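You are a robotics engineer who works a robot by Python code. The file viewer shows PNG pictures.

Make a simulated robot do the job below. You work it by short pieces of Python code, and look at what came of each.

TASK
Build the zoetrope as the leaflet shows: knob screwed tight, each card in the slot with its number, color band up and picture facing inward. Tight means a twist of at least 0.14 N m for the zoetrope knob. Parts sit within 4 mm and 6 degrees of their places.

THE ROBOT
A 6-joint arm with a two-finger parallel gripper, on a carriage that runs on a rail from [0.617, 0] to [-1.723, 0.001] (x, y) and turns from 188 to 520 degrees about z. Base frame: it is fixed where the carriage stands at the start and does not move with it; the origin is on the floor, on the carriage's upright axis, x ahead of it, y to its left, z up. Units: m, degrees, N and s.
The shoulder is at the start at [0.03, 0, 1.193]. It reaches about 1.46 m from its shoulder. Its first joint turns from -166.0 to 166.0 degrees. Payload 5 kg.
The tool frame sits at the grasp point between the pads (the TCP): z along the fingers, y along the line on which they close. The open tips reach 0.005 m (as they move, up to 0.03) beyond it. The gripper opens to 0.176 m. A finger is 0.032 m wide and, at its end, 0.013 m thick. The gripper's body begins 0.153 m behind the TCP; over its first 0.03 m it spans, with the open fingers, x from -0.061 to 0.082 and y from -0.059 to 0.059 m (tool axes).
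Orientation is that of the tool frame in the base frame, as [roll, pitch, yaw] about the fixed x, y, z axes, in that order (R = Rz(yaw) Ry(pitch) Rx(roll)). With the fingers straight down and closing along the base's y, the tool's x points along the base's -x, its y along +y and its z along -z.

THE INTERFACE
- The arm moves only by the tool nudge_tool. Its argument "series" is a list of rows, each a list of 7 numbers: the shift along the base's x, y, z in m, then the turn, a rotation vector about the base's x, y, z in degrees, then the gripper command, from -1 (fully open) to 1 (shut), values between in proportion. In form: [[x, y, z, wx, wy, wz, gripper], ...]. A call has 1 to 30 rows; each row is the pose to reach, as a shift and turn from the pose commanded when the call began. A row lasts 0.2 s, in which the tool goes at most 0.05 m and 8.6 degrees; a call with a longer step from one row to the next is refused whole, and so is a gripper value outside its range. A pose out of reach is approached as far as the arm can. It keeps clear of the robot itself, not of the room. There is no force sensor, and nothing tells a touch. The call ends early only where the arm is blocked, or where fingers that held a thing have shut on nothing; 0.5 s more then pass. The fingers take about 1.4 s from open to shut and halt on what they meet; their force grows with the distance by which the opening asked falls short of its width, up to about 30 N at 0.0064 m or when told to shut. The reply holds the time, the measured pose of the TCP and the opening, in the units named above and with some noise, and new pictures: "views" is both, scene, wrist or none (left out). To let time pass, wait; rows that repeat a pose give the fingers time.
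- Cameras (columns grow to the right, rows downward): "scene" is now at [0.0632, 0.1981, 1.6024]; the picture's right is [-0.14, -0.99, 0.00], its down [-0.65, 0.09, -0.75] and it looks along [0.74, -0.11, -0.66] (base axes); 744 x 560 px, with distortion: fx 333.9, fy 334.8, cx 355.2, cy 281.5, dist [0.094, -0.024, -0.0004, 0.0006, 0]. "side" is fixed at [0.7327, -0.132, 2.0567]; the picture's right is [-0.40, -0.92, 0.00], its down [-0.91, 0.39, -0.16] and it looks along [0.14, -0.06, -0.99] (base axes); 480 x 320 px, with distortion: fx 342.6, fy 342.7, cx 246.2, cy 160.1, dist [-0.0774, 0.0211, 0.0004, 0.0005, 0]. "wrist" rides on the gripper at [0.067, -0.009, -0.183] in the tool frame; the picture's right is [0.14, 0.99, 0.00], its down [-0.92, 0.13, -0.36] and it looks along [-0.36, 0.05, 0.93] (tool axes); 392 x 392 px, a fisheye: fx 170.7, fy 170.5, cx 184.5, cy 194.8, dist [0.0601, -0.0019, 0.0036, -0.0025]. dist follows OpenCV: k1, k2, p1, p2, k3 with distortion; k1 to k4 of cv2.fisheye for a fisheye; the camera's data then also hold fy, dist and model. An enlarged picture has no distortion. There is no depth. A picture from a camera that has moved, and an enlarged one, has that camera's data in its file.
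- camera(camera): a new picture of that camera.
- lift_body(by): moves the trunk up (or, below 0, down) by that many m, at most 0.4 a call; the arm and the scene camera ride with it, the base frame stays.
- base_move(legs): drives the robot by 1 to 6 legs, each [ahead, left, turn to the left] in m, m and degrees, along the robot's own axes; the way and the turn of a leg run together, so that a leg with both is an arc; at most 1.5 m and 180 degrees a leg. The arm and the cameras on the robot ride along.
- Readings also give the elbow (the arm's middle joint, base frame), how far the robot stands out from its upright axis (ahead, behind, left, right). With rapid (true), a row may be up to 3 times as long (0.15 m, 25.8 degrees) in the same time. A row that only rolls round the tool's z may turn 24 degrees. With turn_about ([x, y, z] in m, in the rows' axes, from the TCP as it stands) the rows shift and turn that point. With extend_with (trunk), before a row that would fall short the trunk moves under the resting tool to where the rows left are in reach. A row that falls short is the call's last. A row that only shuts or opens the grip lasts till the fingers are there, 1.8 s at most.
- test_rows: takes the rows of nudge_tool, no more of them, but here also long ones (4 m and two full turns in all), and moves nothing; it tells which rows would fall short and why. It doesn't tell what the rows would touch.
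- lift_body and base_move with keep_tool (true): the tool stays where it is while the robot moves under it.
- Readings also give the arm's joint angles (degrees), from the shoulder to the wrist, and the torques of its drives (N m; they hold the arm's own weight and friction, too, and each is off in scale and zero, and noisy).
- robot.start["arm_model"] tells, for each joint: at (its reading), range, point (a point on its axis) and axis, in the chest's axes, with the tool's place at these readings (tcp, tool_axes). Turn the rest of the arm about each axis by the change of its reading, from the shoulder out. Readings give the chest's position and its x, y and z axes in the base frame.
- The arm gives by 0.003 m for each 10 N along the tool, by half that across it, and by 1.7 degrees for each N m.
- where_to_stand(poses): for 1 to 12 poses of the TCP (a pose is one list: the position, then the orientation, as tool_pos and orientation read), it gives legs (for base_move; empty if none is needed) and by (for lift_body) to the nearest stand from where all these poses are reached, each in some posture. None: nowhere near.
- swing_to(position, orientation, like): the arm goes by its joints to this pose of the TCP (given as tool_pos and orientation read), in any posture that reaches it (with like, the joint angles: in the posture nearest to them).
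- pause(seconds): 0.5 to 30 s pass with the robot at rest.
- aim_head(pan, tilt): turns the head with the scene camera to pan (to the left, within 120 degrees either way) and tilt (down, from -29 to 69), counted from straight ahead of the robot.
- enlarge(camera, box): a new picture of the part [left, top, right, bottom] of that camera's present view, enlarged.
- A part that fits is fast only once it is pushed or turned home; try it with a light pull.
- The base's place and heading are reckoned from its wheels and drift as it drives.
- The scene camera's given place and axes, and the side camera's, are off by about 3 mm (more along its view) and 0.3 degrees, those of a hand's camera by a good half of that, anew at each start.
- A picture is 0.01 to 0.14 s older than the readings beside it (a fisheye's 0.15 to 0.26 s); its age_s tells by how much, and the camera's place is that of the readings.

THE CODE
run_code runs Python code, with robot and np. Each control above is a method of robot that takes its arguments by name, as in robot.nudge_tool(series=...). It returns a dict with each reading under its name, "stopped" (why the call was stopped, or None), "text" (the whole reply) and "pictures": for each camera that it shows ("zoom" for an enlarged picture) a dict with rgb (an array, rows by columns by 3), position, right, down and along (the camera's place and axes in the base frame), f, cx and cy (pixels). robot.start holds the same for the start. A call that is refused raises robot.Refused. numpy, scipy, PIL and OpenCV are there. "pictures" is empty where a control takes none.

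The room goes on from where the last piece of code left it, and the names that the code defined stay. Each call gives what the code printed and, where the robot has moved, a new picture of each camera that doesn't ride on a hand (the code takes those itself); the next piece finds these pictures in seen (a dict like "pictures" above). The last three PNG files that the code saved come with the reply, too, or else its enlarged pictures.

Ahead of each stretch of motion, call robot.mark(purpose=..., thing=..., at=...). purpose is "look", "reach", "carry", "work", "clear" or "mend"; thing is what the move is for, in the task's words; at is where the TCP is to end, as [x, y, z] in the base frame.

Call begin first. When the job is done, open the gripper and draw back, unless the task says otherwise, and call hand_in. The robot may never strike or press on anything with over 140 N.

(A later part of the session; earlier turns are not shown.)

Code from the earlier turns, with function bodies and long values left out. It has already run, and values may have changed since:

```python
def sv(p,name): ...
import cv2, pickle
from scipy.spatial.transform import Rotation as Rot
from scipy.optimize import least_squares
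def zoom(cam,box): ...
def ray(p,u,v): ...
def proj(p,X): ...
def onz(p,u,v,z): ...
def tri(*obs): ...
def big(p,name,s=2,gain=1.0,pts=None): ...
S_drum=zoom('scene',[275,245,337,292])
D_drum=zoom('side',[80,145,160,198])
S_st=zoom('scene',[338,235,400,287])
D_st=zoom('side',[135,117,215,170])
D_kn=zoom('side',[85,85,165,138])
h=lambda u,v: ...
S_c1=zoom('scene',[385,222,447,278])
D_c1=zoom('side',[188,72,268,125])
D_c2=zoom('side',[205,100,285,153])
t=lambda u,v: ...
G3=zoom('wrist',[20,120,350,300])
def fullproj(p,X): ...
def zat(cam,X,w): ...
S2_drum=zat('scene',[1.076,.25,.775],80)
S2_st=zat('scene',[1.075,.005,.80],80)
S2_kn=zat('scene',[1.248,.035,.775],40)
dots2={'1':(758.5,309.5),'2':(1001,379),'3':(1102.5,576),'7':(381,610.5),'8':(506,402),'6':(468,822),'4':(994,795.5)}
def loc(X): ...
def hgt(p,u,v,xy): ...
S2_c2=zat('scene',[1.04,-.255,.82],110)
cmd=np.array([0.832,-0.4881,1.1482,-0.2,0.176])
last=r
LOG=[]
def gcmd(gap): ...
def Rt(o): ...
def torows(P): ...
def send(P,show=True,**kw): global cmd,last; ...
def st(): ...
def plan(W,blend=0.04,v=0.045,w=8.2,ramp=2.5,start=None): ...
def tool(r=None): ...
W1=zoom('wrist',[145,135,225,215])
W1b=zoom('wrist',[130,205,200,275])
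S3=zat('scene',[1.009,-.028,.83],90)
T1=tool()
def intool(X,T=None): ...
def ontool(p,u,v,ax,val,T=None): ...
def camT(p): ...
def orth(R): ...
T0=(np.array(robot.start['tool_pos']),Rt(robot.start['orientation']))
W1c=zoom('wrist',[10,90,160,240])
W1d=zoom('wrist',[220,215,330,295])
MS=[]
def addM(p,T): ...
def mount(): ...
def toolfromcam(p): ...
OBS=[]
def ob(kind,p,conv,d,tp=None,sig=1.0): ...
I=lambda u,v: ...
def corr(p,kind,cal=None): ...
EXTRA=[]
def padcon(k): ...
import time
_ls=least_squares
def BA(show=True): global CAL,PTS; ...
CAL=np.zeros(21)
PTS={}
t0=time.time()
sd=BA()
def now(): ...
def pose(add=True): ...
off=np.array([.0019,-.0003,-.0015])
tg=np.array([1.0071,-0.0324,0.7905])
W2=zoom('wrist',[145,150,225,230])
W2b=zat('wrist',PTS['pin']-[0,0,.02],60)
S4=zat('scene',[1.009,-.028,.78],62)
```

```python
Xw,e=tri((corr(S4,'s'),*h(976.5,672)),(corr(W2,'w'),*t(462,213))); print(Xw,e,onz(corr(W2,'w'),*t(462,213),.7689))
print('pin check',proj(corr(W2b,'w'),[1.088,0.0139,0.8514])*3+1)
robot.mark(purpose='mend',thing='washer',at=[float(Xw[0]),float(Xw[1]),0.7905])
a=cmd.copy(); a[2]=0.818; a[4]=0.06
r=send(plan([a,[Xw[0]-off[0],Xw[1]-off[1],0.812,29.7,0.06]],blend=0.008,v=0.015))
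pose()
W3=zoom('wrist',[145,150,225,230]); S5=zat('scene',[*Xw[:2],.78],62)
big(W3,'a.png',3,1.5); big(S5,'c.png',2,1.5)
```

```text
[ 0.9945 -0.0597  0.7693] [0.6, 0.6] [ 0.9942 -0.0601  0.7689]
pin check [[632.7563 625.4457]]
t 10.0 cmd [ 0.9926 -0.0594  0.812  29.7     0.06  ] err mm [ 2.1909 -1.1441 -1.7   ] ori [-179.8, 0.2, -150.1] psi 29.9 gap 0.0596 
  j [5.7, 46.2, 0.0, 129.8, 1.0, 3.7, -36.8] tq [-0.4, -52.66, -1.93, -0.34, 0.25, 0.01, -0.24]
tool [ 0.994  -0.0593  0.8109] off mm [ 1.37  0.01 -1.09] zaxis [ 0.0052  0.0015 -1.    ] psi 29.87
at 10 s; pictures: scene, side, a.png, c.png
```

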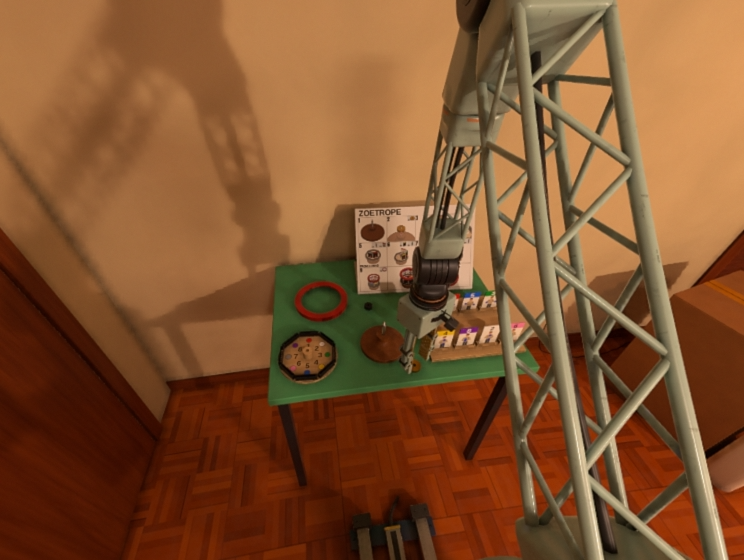

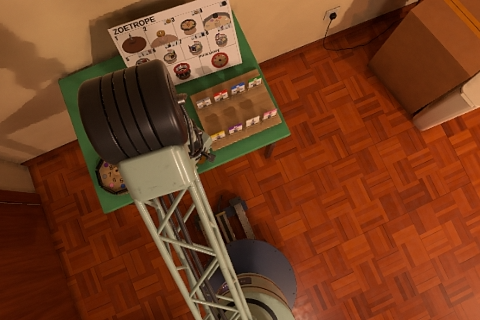

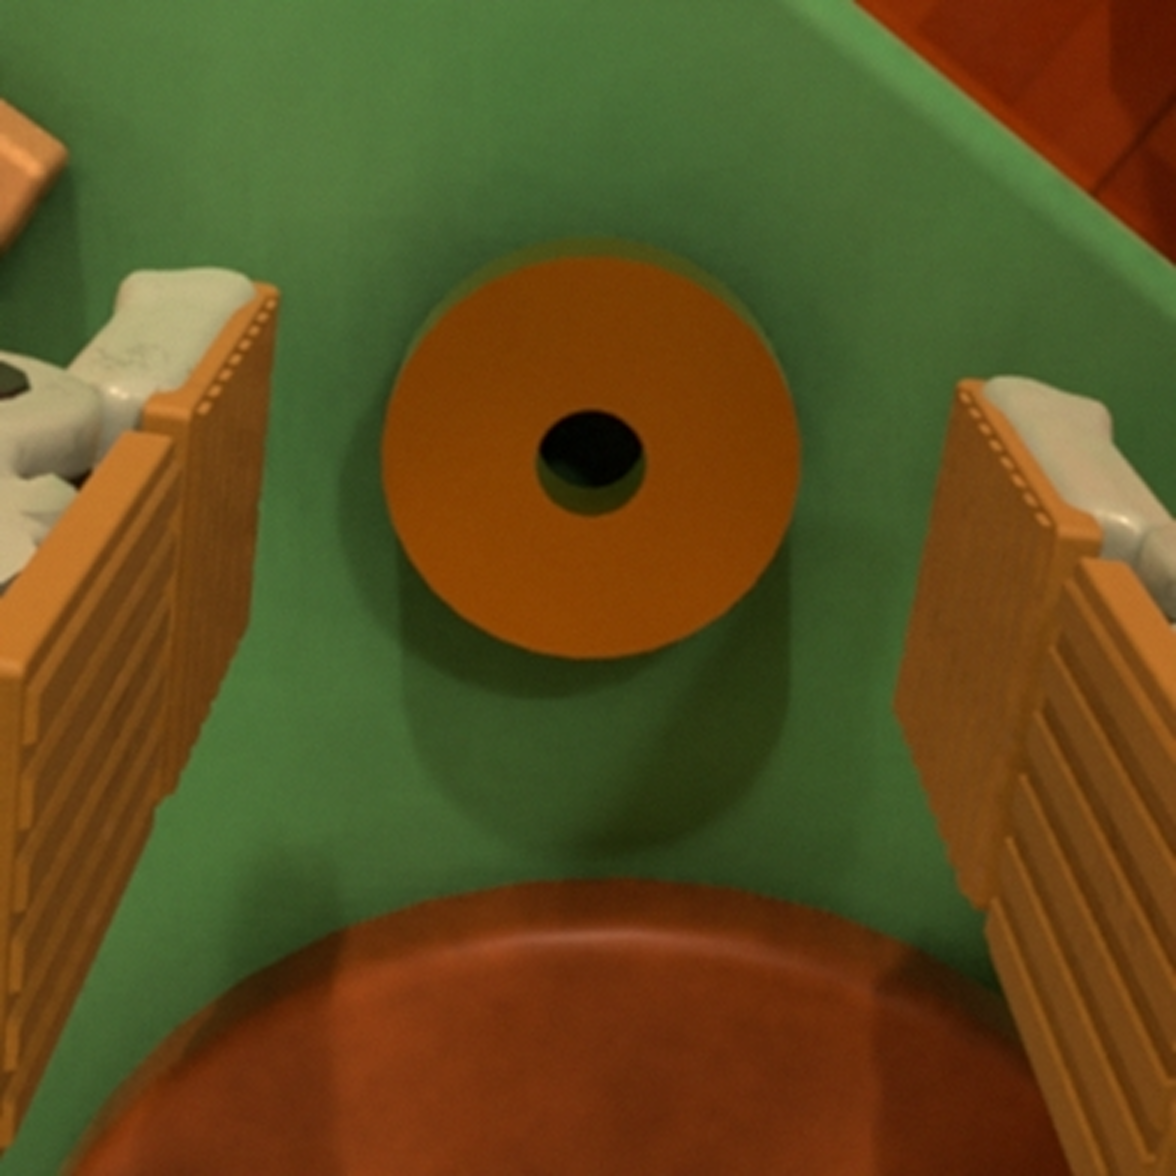

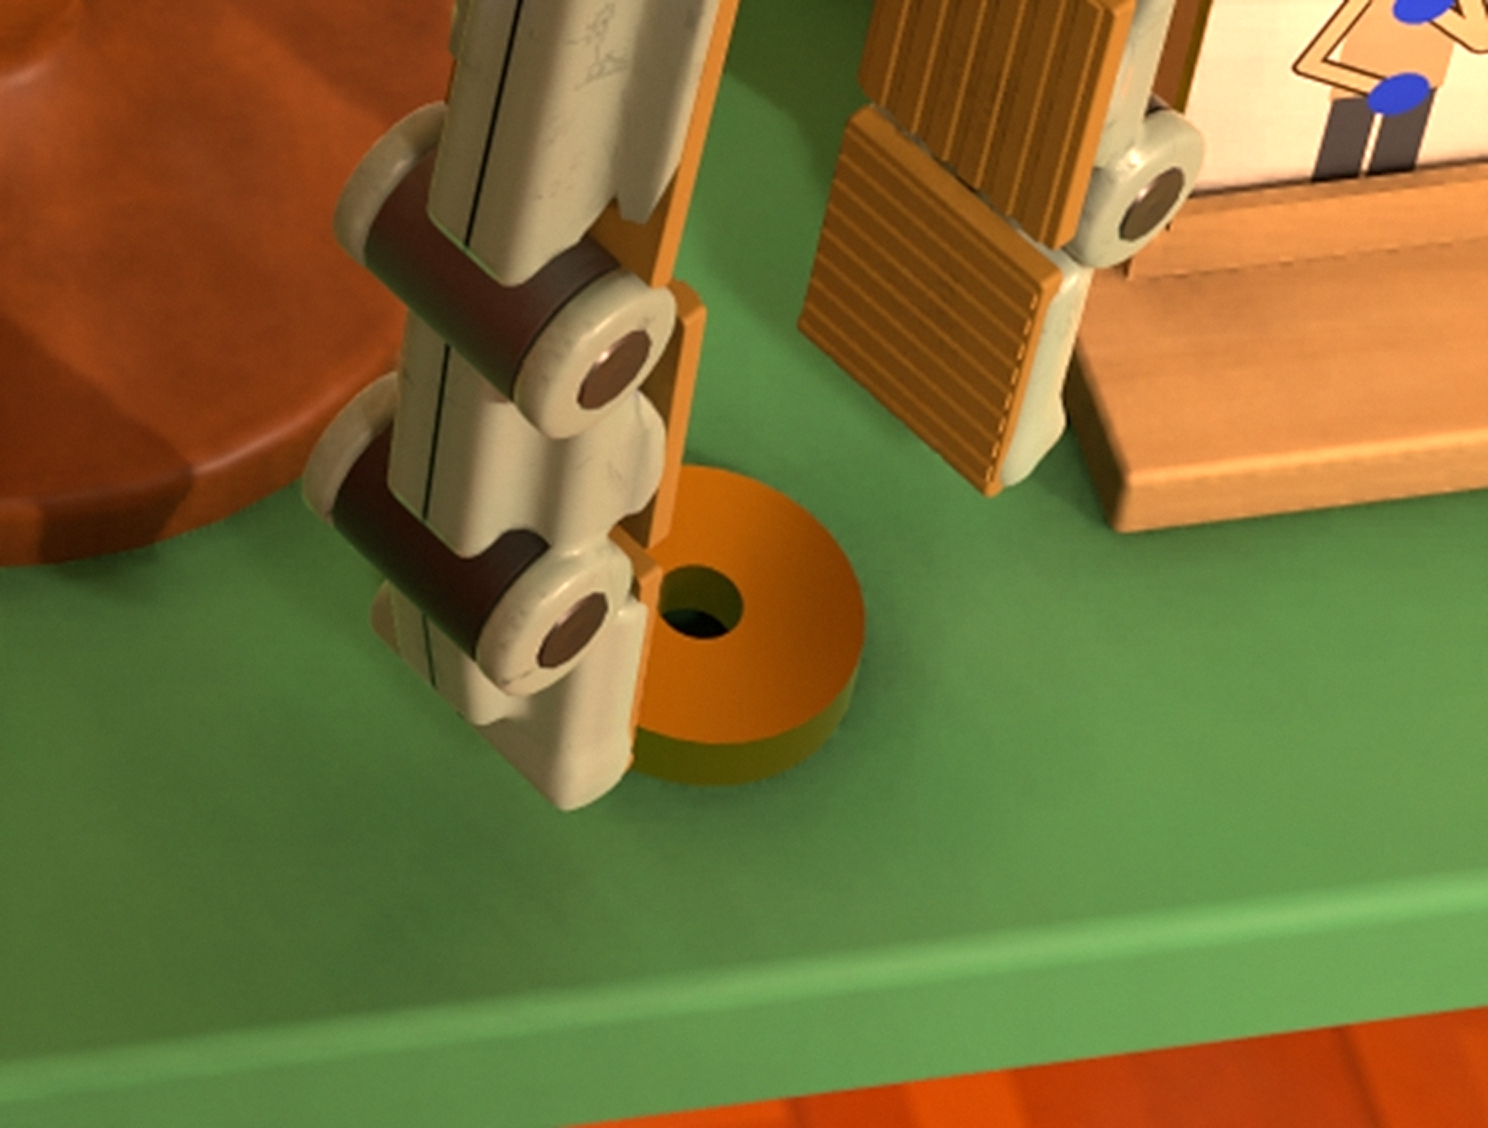

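```python
Xw=onz(corr(W3,'w'),*t(591,463),.7689); print(Xw)
ob('w',W3,t,{'washer2':(591,463)},sig=.7); ob('s',S5,h,{'washer2':(699,601)})
robot.mark(purpose='reach',thing='washer',at=[float(Xw[0]),float(Xw[1]),0.790])
off=np.array([.0014,0,-.0011]); tg=np.array([Xw[0],Xw[1],0.7903])
P=plan([[*(tg-off),29.7,0.054]],v=0.015); g=P[-1].copy(); g[4]=0
r=send(P+[g]); pose()
W4=zoom('wrist',[145,150,225,230]); S6=zat('scene',[*Xw[:2],.78],62)
big(W4,'a.png',2,1.5); big(S6,'c.png',1,1.5)
```

```text
[ 0.9947 -0.0593  0.7689]
t 12.4 cmd [ 0.9933 -0.0593  0.7914 29.7     0.    ] err mm [-0.4677 -1.4237 -0.3   ] ori [-179.9, 0.1, -150.1] psi 29.9 gap 0.0386 
  j [5.7, 48.2, 0.0, 129.4, 0.6, 2.2, -36.4] tq [-1.18, -53.18, -2.38, -1.61, -0.21, 0.04, -0.28]
tool [ 0.994  -0.0606  0.7904] off mm [ 0.7  -1.35 -0.96] zaxis [ 0.0005 -0.     -1.    ] psi 29.95
at 12 s; pictures: scene, side, a.png, c.png
```

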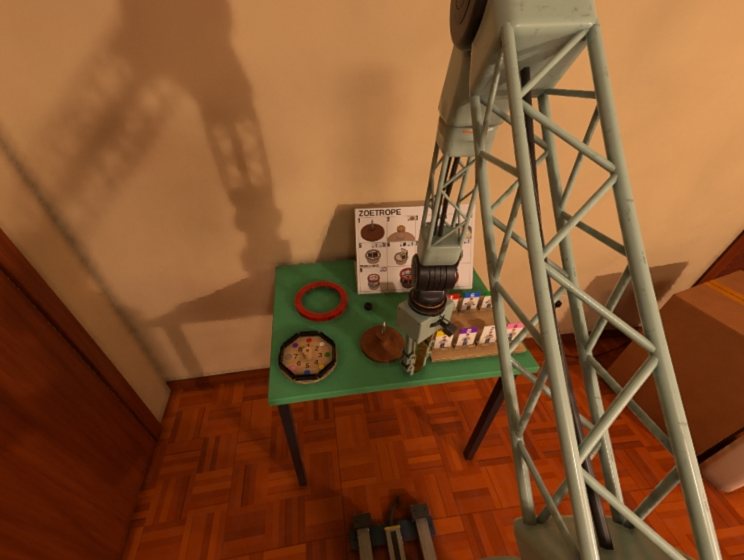

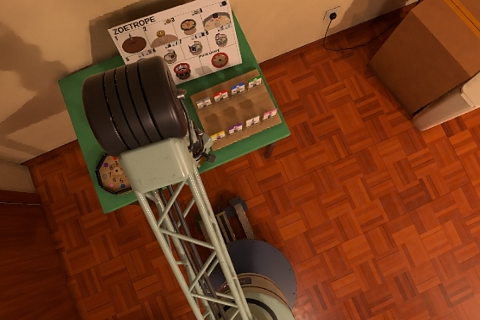

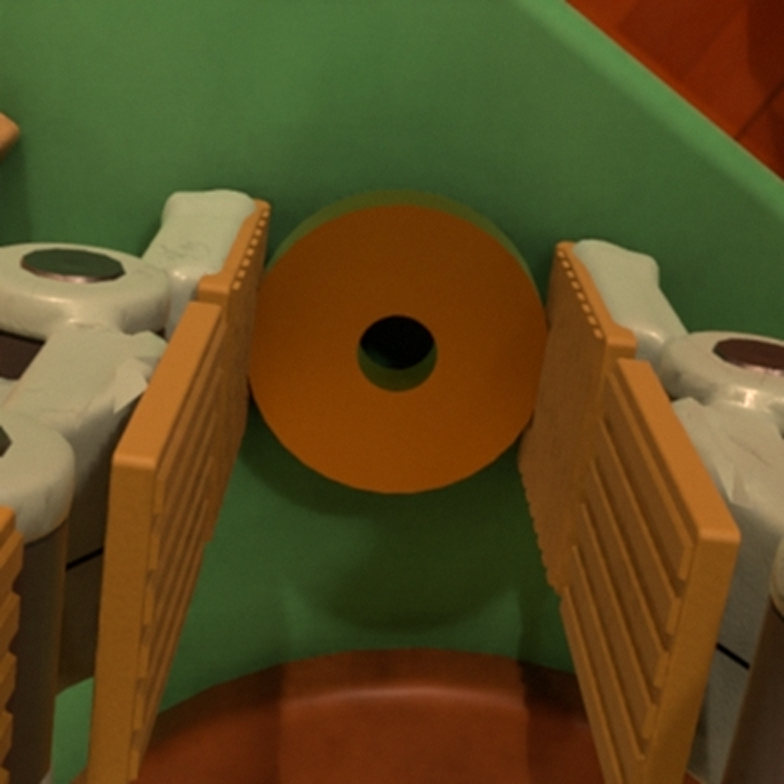

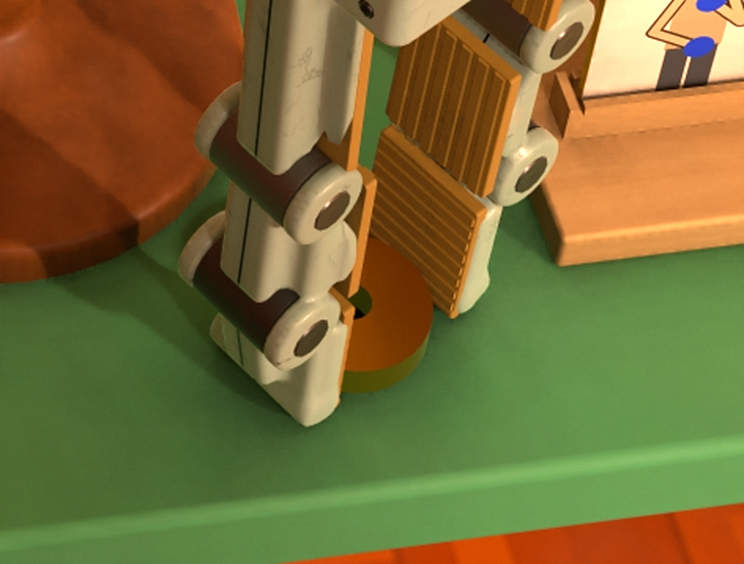

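```python
def wtool(p,u,v,z,ax=2):
    return ontool(corr(p,'w'),u,v,ax,z,toolfromcam(p))
print(wtool(W4,*h(397.5,353),.0215))
PIN=PTS['pin'].copy()
robot.mark(purpose='carry',thing='washer',at=[float(PIN[0]),float(PIN[1]),0.840])
off=np.array([.0013,-.0006,-.0011]); tg=np.array([PIN[0],PIN[1],0.899])-off
a=cmd.copy(); a[2]=0.915
r=send(plan([a,[tg[0],tg[1],0.92,-10,0],[*tg,-10,0]],blend=[0.06,0.02],v=0.035)); pose()
W5=zoom('wrist',[152,155,218,221]); S7=zat('scene',PIN,62)
big(W5,'a.png',3,1.5); big(S7,'c.png',2,1.5)
```

```text
[-0.5728  0.0506 21.5   ]
t 15.0 cmd [  1.0867   0.0145   0.9001 -10.       0.    ] err mm [ 0.381  -1.6203 -1.    ] ori [-180.0, 0.1, 170.1] psi -9.9 gap 0.0386 
  j [-1.3, 40.8, 0.0, 118.3, 0.0, 20.9, 11.0] tq [-0.12, -55.95, -2.09, -9.49, -0.39, -0.04, 0.15]
tool [1.0858 0.0127 0.8991] off mm [-0.89 -1.84 -1.04] zaxis [ 0.0019 -0.0001 -1.    ] psi -9.81
at 15 s; pictures: scene, side, a.png, c.png
```

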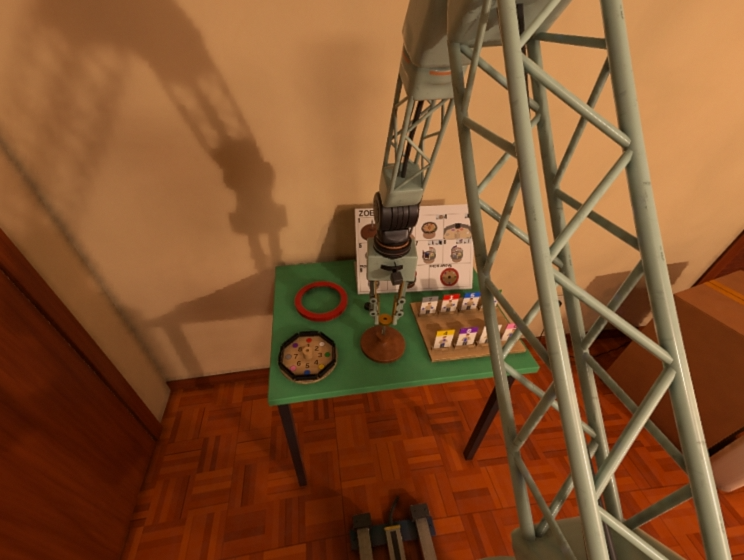

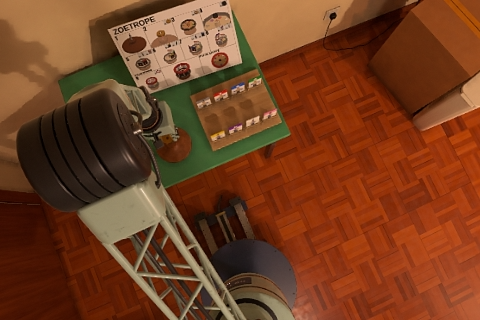

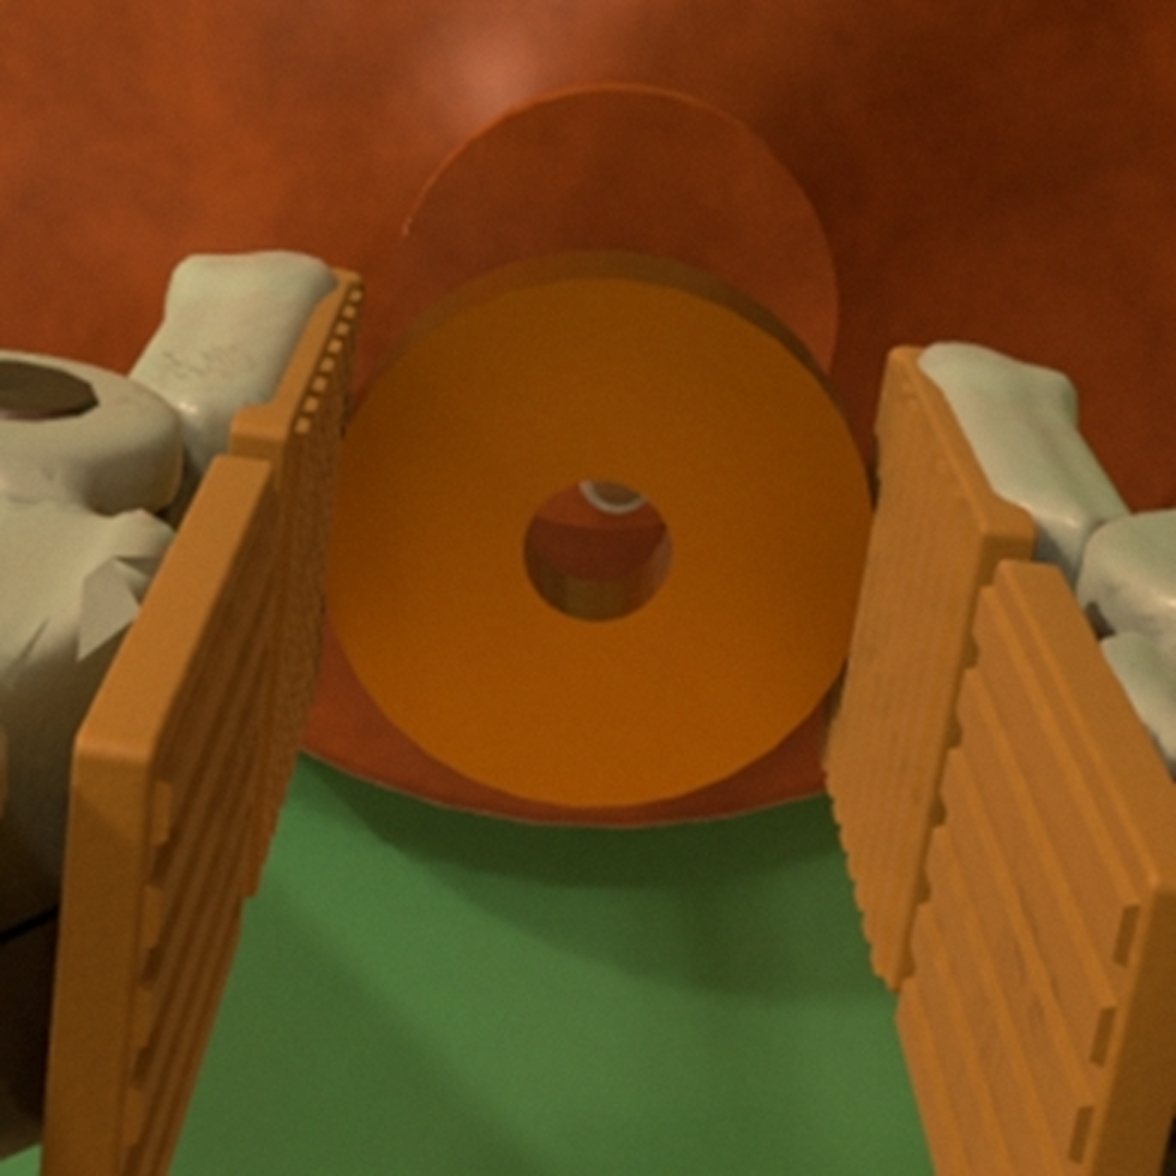

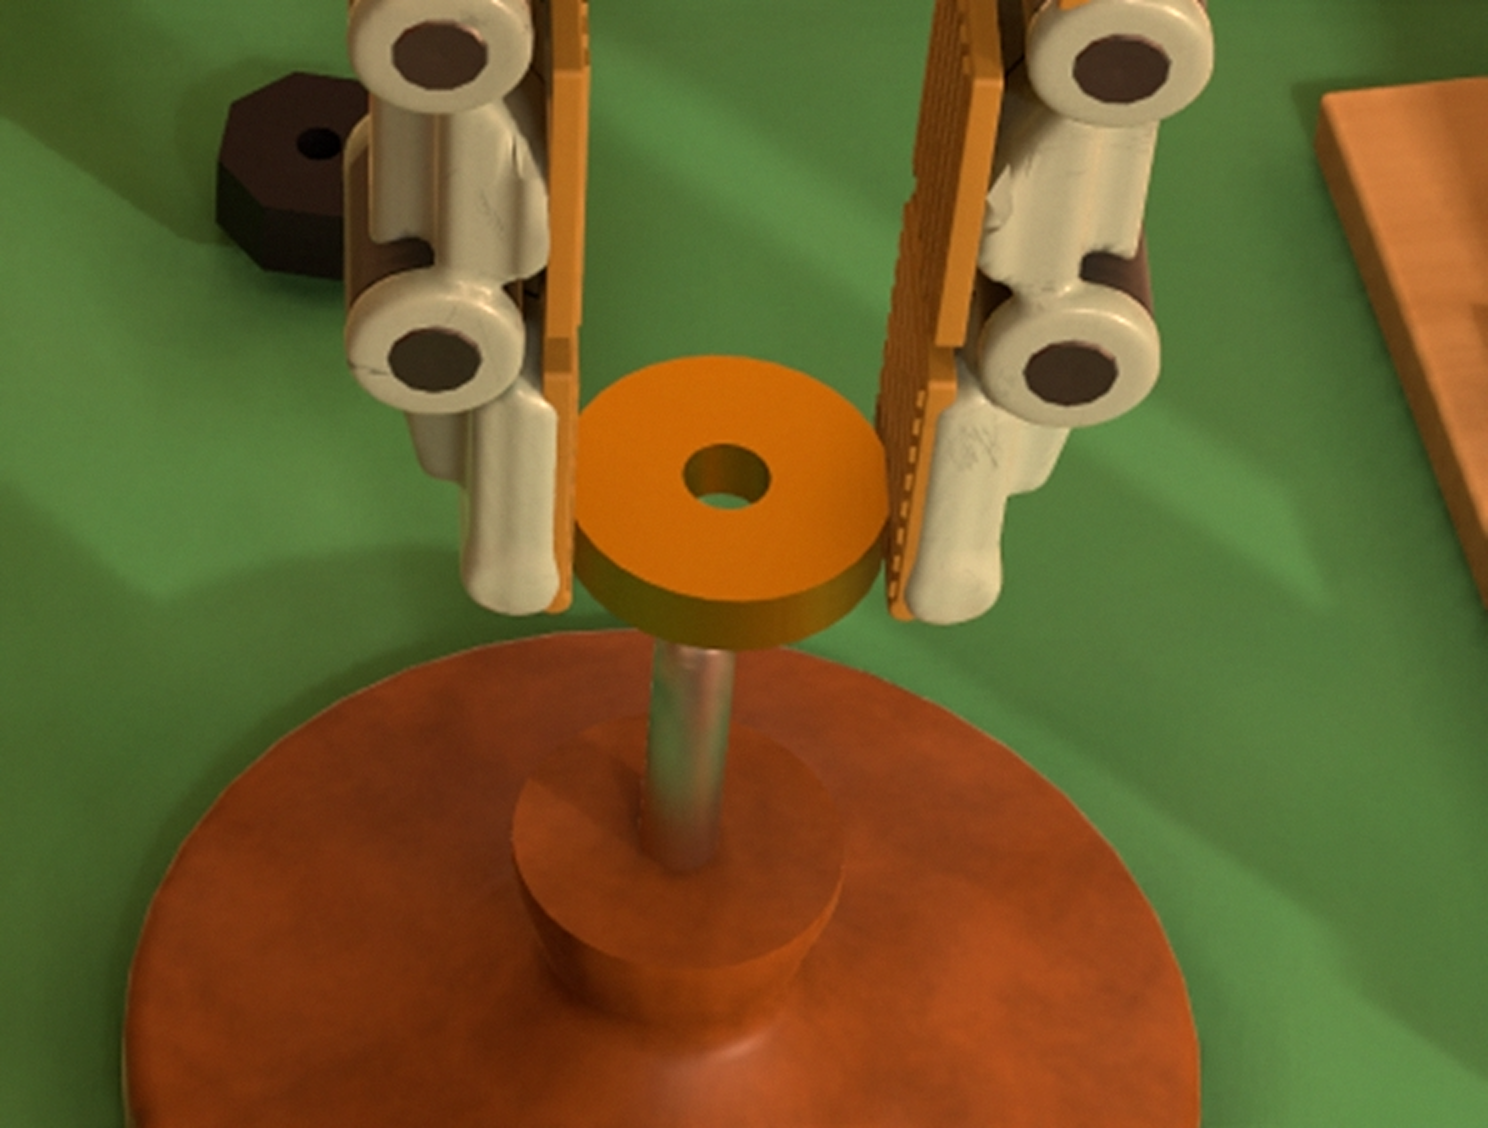

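```python
def circ(c,r,n=72):
    a=np.linspace(0,2*np.pi,n,endpoint=False); return np.array(c)+r*np.stack([np.cos(a),np.sin(a),0*a],1)
def cfit(P,r=None):
    P=np.array(P)
    if r is None: return _ls(lambda x:np.hypot(P[:,0]-x[0],P[:,1]-x[1])-x[2],[*P.mean(0)[:2],.02]).x
    return _ls(lambda x:np.hypot(P[:,0]-x[0],P[:,1]-x[1])-r,cfit(P)[:2]).x
w=corr(W5,'w'); s=corr(S7,'s')
Xh,e=tri((w,*t(598,549)),(s,*h(727,476))); print('hole',Xh,e, 'wrist',onz(w,*t(598,549),.8776),'scene',onz(s,*h(727,476),.8776))
print('pin by wrist',onz(w,*t(616,476),.8628))
print('seat by wrist',cfit([onz(w,*t(*uv),.8087) for uv in [(406,232),(470,140),(540,96),(615,84),(700,101),(790,174),(837,300),(590,528)]]))
print('seat by scene',cfit([onz(s,*h(*uv),.8087) for uv in [(512,840),(560,928),(680,969),(790,937),(845,850),(545,768),(790,750)]]))
print(wtool(W5,*t(598,549),.0215))
print([(l[1]['chest position'],l[1]['chest axes'][0]) for l in LOG])
```

```text
hole [1.0851 0.0127 0.8807] [0.2, 0.2] wrist [1.086  0.0125 0.8776] scene [1.0879 0.0121 0.8776]
pin by wrist [1.085  0.014  0.8628]
seat by wrist [1.0855 0.0143 0.0211]
seat by scene [1.0888 0.0138 0.0208]
[-0.1743 -0.1558 21.5   ]
[([0.3882, 0.0005, 1.1942], [1.0, -0.0032, -0.0001]), ([0.3878, 0.0006, 1.1943], [1.0, -0.0033, 0.0004]), ([0.3883, 0.0005, 1.1942], [1.0, -0.0031, -0.0001]), ([0.3882, 0.0006, 1.1942], [1.0, -0.0032, 0.0]), ([0.3882, 0.0005, 1.1942], [1.0, -0.0032, -0.0001])]
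at 15 s; pictures: none, as the robot has not moved
```

```python
from scipy.ndimage import map_coordinates, gaussian_filter, gaussian_filter1d
def samp(p,X,ch=None):
    uv=proj(p,X.reshape(-1,3)); im=np.asarray(p['rgb']).astype(float)
    out=np.stack([map_coordinates(im[...,c],[uv[:,1],uv[:,0]],order=1,cval=np.nan) for c in range(3)],-1)
    return out.reshape(*X.shape[:-1],3)
def finddot(p,X,R=0.0085,rng=0.004):
    X=np.array(X,float); a=np.linspace(0,2*np.pi,48,endpoint=False); D=np.stack([np.cos(a),np.sin(a),0*a],1)
    g=np.arange(-rng,rng+1e-9,.0004); G=np.stack(np.meshgrid(g,g,[0]),-1).reshape(-1,3)+X
    L=lambda r:np.log(samp(p,G[:,None]+r*D[None]).sum(-1)+10)
    m=L(R); sc=np.nansum(np.minimum(L(R-.001)-m,L(R+.001)-m),1); X=G[np.argmax(sc)]
    rr=np.arange(R-.0012,R+.0012,.00005); V=samp(p,X+rr[None,:,None]*D[:,None]).max(-1)
    ok=~np.isnan(V).any(1); V=gaussian_filter1d(np.nan_to_num(V),2,axis=1); i=V.argmin(1); vm=V.min(1)
    ok&=(V[:,0]>vm*1.12)&(V[:,-1]>vm*1.12)
    if ok.sum()<30: return None
    Q=(X+rr[i][:,None]*D)[ok]; s=_ls(lambda x:np.hypot(Q[:,0]-x[0],Q[:,1]-x[1])-x[2],[*X[:2],R],loss='soft_l1',f_scale=1e-4)
    return np.array([s.x[0],s.x[1],X[2]]),s.x[2],ok.sum(),np.std(s.fun)
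W5b=zat('wrist',PTS['hub'],100); W5c=zat('wrist',[1.10,-0.17,0.85],150); S7b=zat('scene',PTS['hub'],80)
for p,k in ((W5b,'w'),(S7b,'s')):
    for i in range(1,9):
        f=finddot(corr(p,k),PTS['d%d'%i],rng=.006)
        if f: print(k,i,((f[0]-PTS['d%d'%i])*1000).round(2),f[1:])
big(W5b,'a.png',2,1.5); big(W5c,'b.png',3,1.5,proj(corr(W5c,'w'),np.array([PTS[k] for k in PTS if k[0]!='T'])))
```

```text
w 5 [-2.33  0.48  0.  ] (np.float64(0.008225986933932243), np.int64(48), np.float64(6.544860104514706e-05))
w 7 [-2.91  1.1   0.  ] (np.float64(0.008470040671503405), np.int64(44), np.float64(0.00014523404068757578))
s 1 [0.06 0.2  0.  ] (np.float64(0.008727484428830536), np.int64(48), np.float64(3.682580519290677e-05))
s 2 [0.16 0.23 0.  ] (np.float64(0.008781011343969714), np.int64(48), np.float64(3.7143291086939464e-05))
s 3 [-0.06  0.15  0.  ] (np.float64(0.008585249901589521), np.int64(48), np.float64(3.0371595665910312e-05))
s 4 [-0.05  0.34  0.  ] (np.float64(0.008763397620470285), np.int64(41), np.float64(0.0001816868445070682))
s 5 [0.38 0.36 0.  ] (np.float64(0.00857214320940541), np.int64(34), np.float64(2.8332616816888425e-05))
s 6 [0.01 0.28 0.  ] (np.float64(0.008775597775924661), np.int64(46), np.float64(3.144006352275026e-05))
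s 7 [-0.08  0.11  0.  ] (np.float64(0.008659295115283742), np.int64(48), np.float64(3.417953648958137e-05))
s 8 [0.06 0.22 0.  ] (np.float64(0.008608209871890085), np.int64(48), np.float64(4.304155432273987e-05))
at 15 s; pictures: a.png, b.png
```

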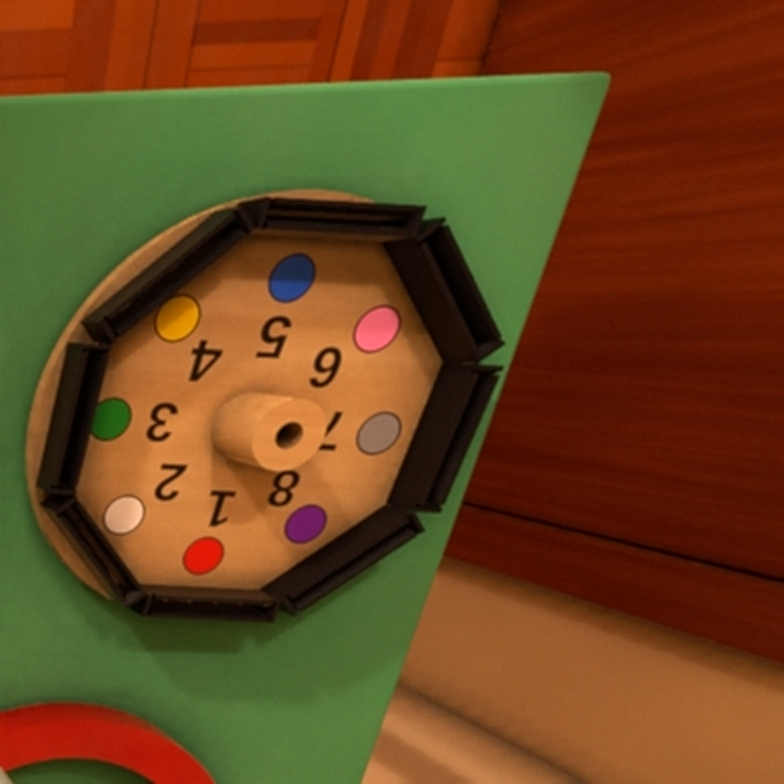

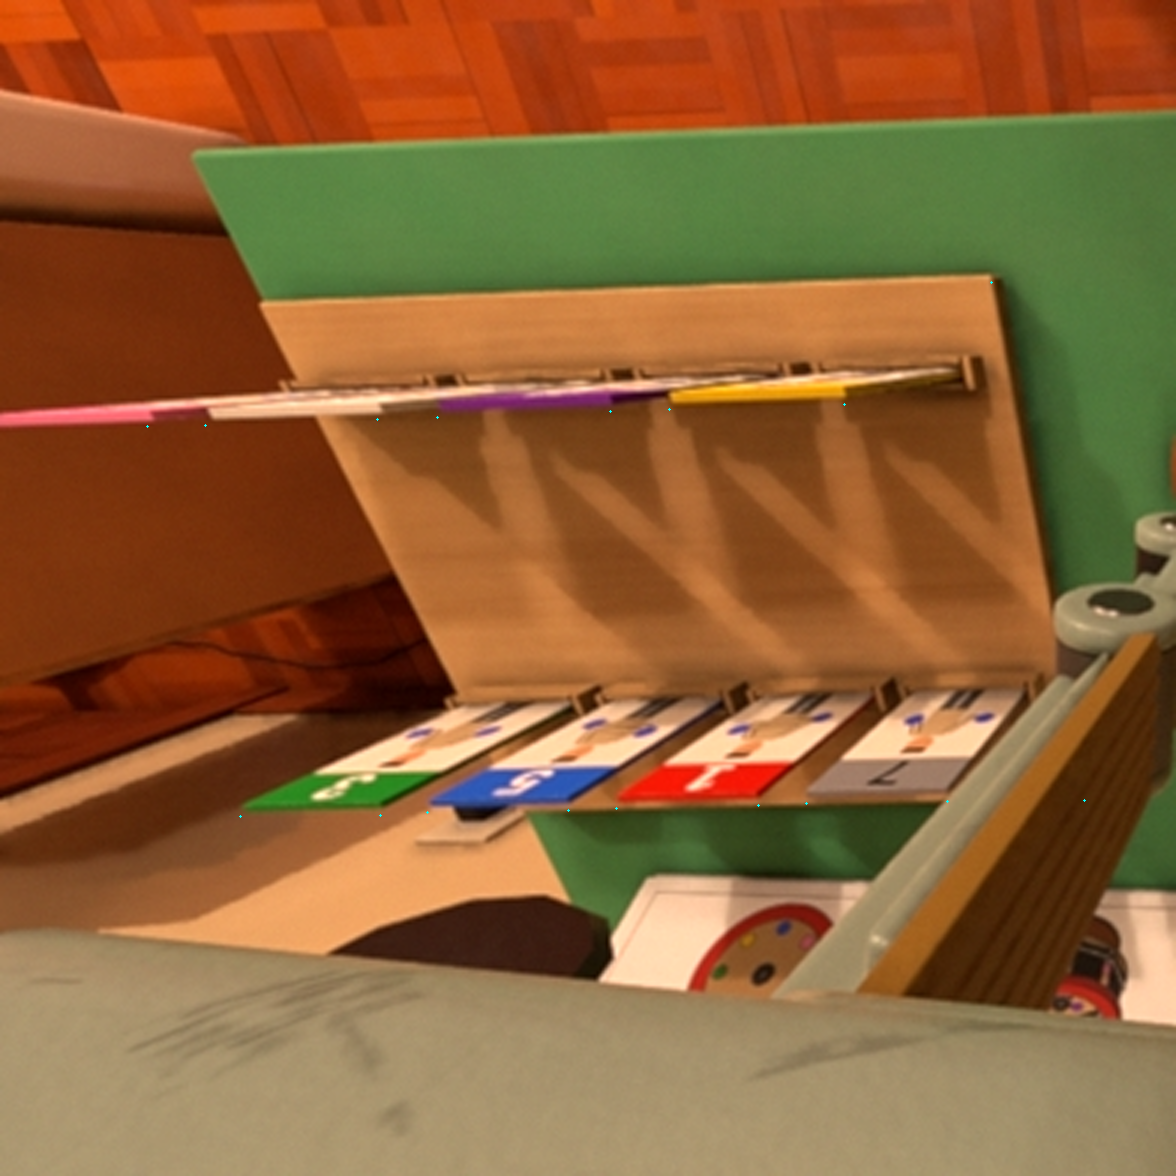

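```python
VIEW={}
vk=lambda p:tuple(np.round(p['position'],4))
def BA(show=True):
    global CAL,PTS
    names=sorted({o[2] for o in OBS}); x0=[]
    for n in names:
        if n in PTS: x0.append(PTS[n])
        elif n[0]=='T': x0.append([0,0,.028])
        else:
            o=[o for o in OBS if o[2]==n][0]; x0.append(onz(o[1],*o[3],.8))
    wp=[o[1] if o[0]=='w' else o[4] for o in OBS]; views={}
    for p in wp:
        if p is not None: views.setdefault(vk(p),p)
    vs=list(views); nv=len(vs); vi=np.array([vs.index(vk(p)) if p is not None else 0 for p in wp])
    VT=[toolfromcam(views[v]) for v in vs]; vp=np.array([a for a,b in VT]); vR=np.array([b for a,b in VT]); mt,mR=mount()
    isT=np.array([o[4] is not None for o in OBS]); idx=[names.index(o[2]) for o in OBS]
    c0=np.array([camT(o[1])[0] for o in OBS]); R0=np.array([camT(o[1])[1] for o in OBS]); ki=np.array([{'w':0,'s':1,'s0':1,'d':2}[o[0]] for o in OBS]); od=np.array([o[0] in('s0','d') for o in OBS]); isW=ki==0
    F=np.array([o[1]['f'] for o in OBS]); UV=np.array([o[3]-[o[1]['cx'],o[1]['cy']] for o in OBS]); SG=np.array([o[5] for o in OBS])
    sg=np.r_[[np.radians(.18)]*3,[.0018,.0018,.003],[np.radians(.3)]*3,.003,.003,.005,[np.radians(.3)]*3,.003,.003,.005,.005,.003,np.radians(.2),([np.radians(.12)]*3+[.001]*3)*nv]; n0=21+6*nv
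    def res(x,split=False):
        A=x[n0:].reshape(-1,3); P=dict(zip(names,A)); V=x[21:n0].reshape(-1,6)
        tp=(vp+V[:,3:])[vi]; tR=(Rot.from_rotvec(V[:,:3]).as_matrix()@vR)[vi]
        X=np.where(isT[:,None],tp+np.einsum('nij,nj->ni',tR,A[idx]),A[idx]); k=x[:18].reshape(3,6)
        c1=np.where(isW[:,None],tp+tR@mt,c0); R1=np.where(isW[:,None,None],tR@mR,R0)
        c=c1+np.einsum('nij,nj->ni',R1,k[ki,3:]); R=R1@Rot.from_rotvec(k[:,:3]).as_matrix()[ki]
        Q=Rot.from_rotvec([0,0,x[20]]).as_matrix(); c[od]=c[od]@Q.T+[x[18],x[19],0]; R[od]=Q@R[od]
        Y=np.einsum('nji,nj->ni',R,X-c); out=(F[:,None]*Y[:,:2]/Y[:,2:]-UV)/SG[:,None]
        if split: return out
        return np.concatenate([out.ravel(),x[:n0]/sg]+[f(P) for f in EXTRA])
    s=_ls(res,np.r_[CAL,np.zeros(6*nv),np.ravel(x0)],method='lm')
    CAL=s.x[:21]; PTS=dict(zip(names,s.x[n0:].reshape(-1,3))); sd=np.sqrt(np.diag(np.linalg.inv(s.jac.T@s.jac))); V=s.x[21:n0].reshape(-1,6)
    for i,v in enumerate(vs): VIEW[v]=(vp[i]+V[i,3:],Rot.from_rotvec(V[i,:3]).as_matrix()@vR[i])
    if show:
        for i,n in ((0,'w'),(6,'s'),(12,'d')): print(n,np.degrees(CAL[i:i+3]).round(2),(CAL[i+3:i+6]*1000).round(1),'+-',np.degrees(sd[i:i+3]).round(2),(sd[i+3:i+6]*1000).round(1))
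        for i,v in list(enumerate(vs))[-5:]: print('view',VIEW[v][0],'z',VIEW[v][1][:,2],np.degrees(V[i,:3]).round(2),(V[i,3:]*1000).round(1))
        rr=res(s.x,True); print('rms',np.sqrt(np.mean(np.square(rr))),[(o[0],o[2],r_.round(1).tolist()) for o,r_ in zip(OBS,rr) if np.abs(r_).max()>2][:30])
    return dict(zip(names,sd[n0:].reshape(-1,3)*1000))
ob('w',W5b,h,{'d5':(292,277.5),'d6':(377,328.5),'d7':(379,432.5),'d8':(305.5,523.5),'d1':(203,555),'d2':(124,515),'d4':(177.5,317.5),'hub':(289,433)},sig=.6)
ob('w',W5c,t,{'4L':(845,397),'4R':(670,402),'8L':(610,404),'8R':(438,410),'2L':(380,413),'2R':(209,418),'6L':(151,420),'rFL':(992,275),'7R':(809,796),'1L':(761,798),'1R':(619,801),'5L':(571,803),'5R':(431,806),'3L':(383,807),'3R':(244,809)},sig=.7)
ob('w',W5,t,{'pin':(616,477)},sig=1.2)
ob('w',W5,t,{'Twash':(598,549)},tp=W5,sig=.5); ob('s',S7,h,{'Twash':(727,476)},tp=W5); ob('s',S7,h,{'knob':(319,143),'rBL':(1323,94)})
EXTRA.append(lambda P:np.array([np.linalg.norm(P['4L']-P['6L'])-.21,np.linalg.norm(P['7L']-P['3L'])-.21,np.linalg.norm(P['d3']-P['d7'])-.116,np.linalg.norm(P['d2']-P['d6'])-.116])/.0004)
sd=BA()
for n in ['pin','seat','hub','knob','d1','4L','1L','3R','washer2','Twash','T60a']: print(n,PTS[n],sd[n].round(1))
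p_,R_=VIEW[vk(W5)]; print('hole-pin',(p_+R_@PTS['Twash']-PTS['pin'])*1000,'off',(p_-cmd[:3])*1000, 'W1 off',(VIEW[vk(W1)][0]-LOG[0][0][:3])*1000,(VIEW[vk(W3)][0]-LOG[2][0][:3])*1000)
```

```text
w [-0.12 -0.13 -0.  ] [-1.3  0.4  0.2] +- [0.1  0.1  0.12] [0.4 0.9 1.9]
s [-0.07  0.09 -0.07] [ 1.7  1.7 -3.3] +- [0.05 0.1  0.1 ] [1.7 1.7 1.9]
d [-0.03  0.18 -0.1 ] [ 0.6 -0.2 -0.9] +- [0.11 0.11 0.13] [2.3 2.4 2.5]
view [ 1.0101 -0.0278  0.8583] z [ 0.0023 -0.0034 -1.    ] [0.04 0.03 0.04] [-0.8  0.4 -0.2]
view [ 0.9935 -0.0595  0.8109] z [ 0.0056  0.0013 -1.    ] [-0.  0. -0.] [-0.4 -0.3 -0.1]
view [1.0873 0.0128 0.8994] z [ 0.0027 -0.0014 -1.    ] [-0.07 -0.05 -0.06] [1.5 0.2 0.3]
rms 0.4780483267199485 []
pin [1.087  0.0145 0.8631] [0.7 0.7 2.2]
seat [1.087  0.0145 0.8086] [0.8 0.7 2.3]
hub [1.0729 0.2467 0.7918] [1.  0.9 2.3]
knob [1.246  0.0319 0.778 ] [1.  0.8 2.3]
d1 [1.1309 0.2417 0.7667] [1.  0.9 2.2]
4L [ 1.038  -0.1295  0.8567] [0.8 0.7 2.2]
1L [ 1.1783 -0.1996  0.8566] [1.  0.8 2.2]
3R [ 1.177  -0.3917  0.8567] [1.2 1.1 2.2]
washer2 [ 0.9943 -0.0595  0.769 ] [1.2 0.7 3. ]
Twash [-0.0007  0.      0.0229] [0.4 0.2 2.3]
T60a [ 0.016  -0.031   0.0279] [0.2 0.3 2.3]
hole-pin [ 1.0201 -1.8079 13.3274] off [ 0.5598 -1.6836 -0.6965] W1 off [ 1.1262  0.2437 -1.6774] [ 0.8862 -0.1058 -1.0584]
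at 15 s; pictures: none, as the robot has not moved
```

```python
def rel(dx=0,dy=0,dz=0,dpsi=0,gap=None,base=None):
    a=(cmd if base is None else base)+np.array([dx/1000,dy/1000,dz/1000,dpsi,0])
    if gap is not None: a[4]=gap
    return a
r=send([rel(-1.0,1.8,-2),rel(-1.0,1.8,-7),rel(-1.0,1.8,-11),rel(-1.0,1.8,-13.3)]); pose()
W6=zoom('wrist',[168,170,202,204]); big(W6,'a.png',2,1.8)
```

```text
t 16.3 cmd [  1.0857   0.0163   0.8868 -10.       0.    ] err mm [ 1.081  -0.5203 -0.2   ] ori [-180.0, 0.1, 170.2] psi -9.8 gap 0.0386 
  j [-1.6, 41.9, 0.0, 118.4, 0.0, 19.6, 11.3] tq [0.37, -52.58, -1.17, -9.17, -0.26, 0.07, -0.16]
tool [1.0866 0.0167 0.886 ] off mm [ 0.84  0.37 -0.77] zaxis [ 0.0005  0.0011 -1.    ] psi -9.82
at 16 s; pictures: scene, side, a.png
```

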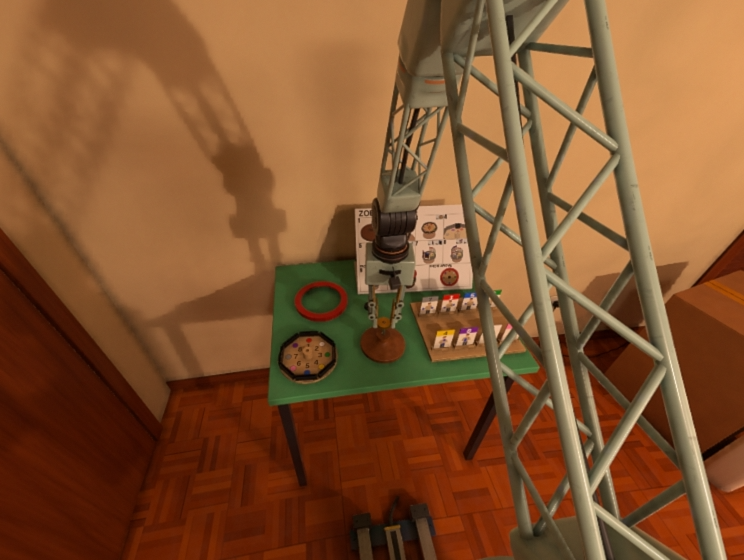

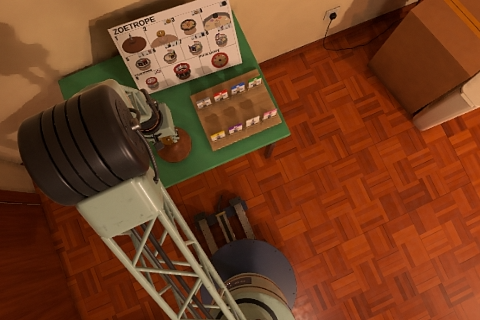

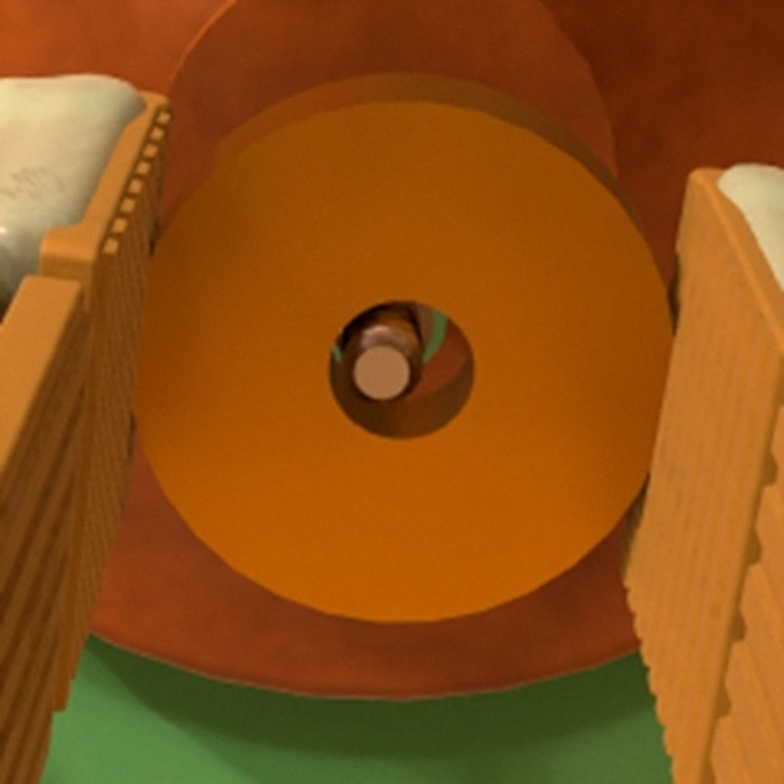

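```python
r=send([rel(0.1,-1.2,-1),rel(0.1,-1.2,-2.5),rel(0.1,-1.2,-5),rel(0.1,-1.2,-9)]); pose()
W6=zoom('wrist',[168,170,202,204]); big(W6,'a.png',2,1.8)
```

```text
t 17.4 cmd [  1.0858   0.0151   0.8778 -10.       0.    ] err mm [-1.319  -0.1203 -1.    ] ori [-180.0, 0.0, 170.2] psi -9.8 gap 0.0386 
  j [-1.5, 42.7, 0.0, 118.4, 0.0, 18.9, 11.2] tq [-0.08, -55.75, -3.18, -7.4, -0.23, 0.38, -0.25]
tool [1.0863 0.0153 0.8778] off mm [0.5  0.13 0.04] zaxis [ 0.001 -0.001 -1.   ] psi -9.88
at 17 s; pictures: scene, side, a.png
```

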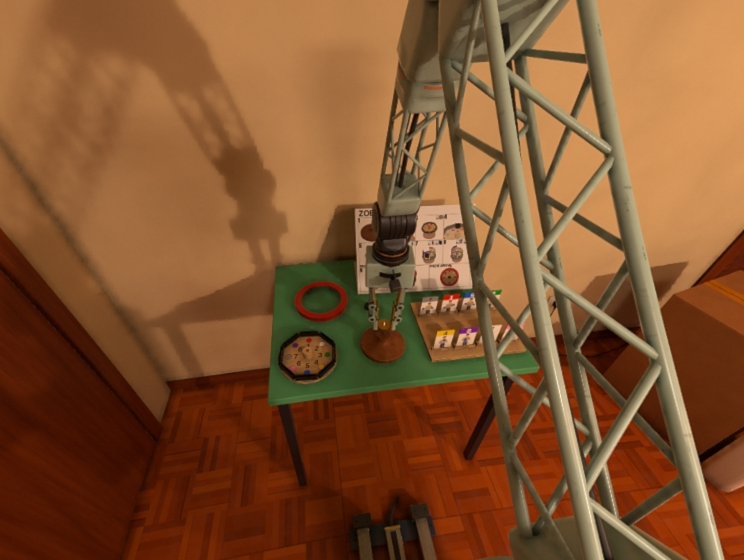

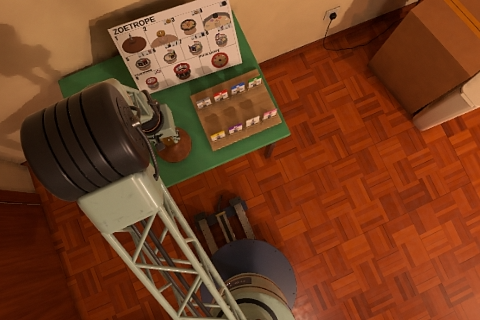

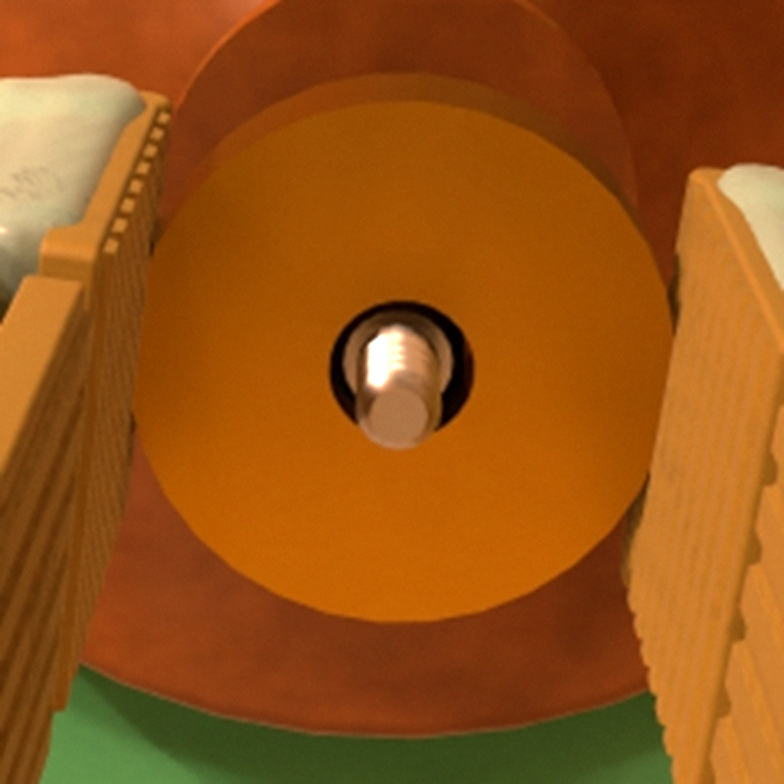

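```python
r=send(plan([rel(0,-0.2,-36.5)],v=0.015))
robot.mark(purpose='clear',thing='washer',at=[1.087,0.0145,0.915])
r=send([rel(gap=0.056)],show=False)
HUB=PTS['hub'].copy(); off=np.array([.0008,-.0002,-.0009])
robot.mark(purpose='reach',thing='drum',at=[float(HUB[0]),float(HUB[1]),0.798])
a=cmd.copy(); a[2]=0.925; tg=np.array([HUB[0],HUB[1],0.832])-off
r=send(plan([a,[tg[0],tg[1],0.925,-10,.056],[*tg,-10,.056]],blend=[0.03,0.07])); pose()
W7=zat('wrist',HUB-[0,0,.02],120); S8=zat('scene',PTS['seat'],62)
big(W7,'a.png',2,1.5); big(S8,'c.png',1,1.5)
```

```text
t 18.7 cmd [  1.0858   0.0149   0.8413 -10.       0.    ] err mm [ 0.381  -0.1203 -0.3   ] ori [-180.0, 0.0, 170.2] psi -9.8 gap 0.0386 
  j [-1.5, 45.8, 0.0, 118.4, -0.1, 15.8, 11.3] tq [0.65, -54.5, -3.94, -6.85, -0.36, -0.07, -0.18]
t 22.1 cmd [  1.0721   0.2469   0.8329 -10.       0.056 ] err mm [ 0.1471  1.9814 -0.5   ] ori [-179.9, 0.0, 170.2] psi -9.8 gap 0.0556 
  j [-21.0, 47.6, 0.0, 114.2, -0.3, 18.3, 30.9] tq [0.57, -58.38, -0.22, -6.84, -0.37, -0.12, -0.26]
tool [1.0718 0.2482 0.8331] off mm [-0.26  1.29  0.25] zaxis [ 0.0009 -0.0012 -1.    ] psi -9.80
at 22 s; pictures: scene, side, a.png, c.png
```

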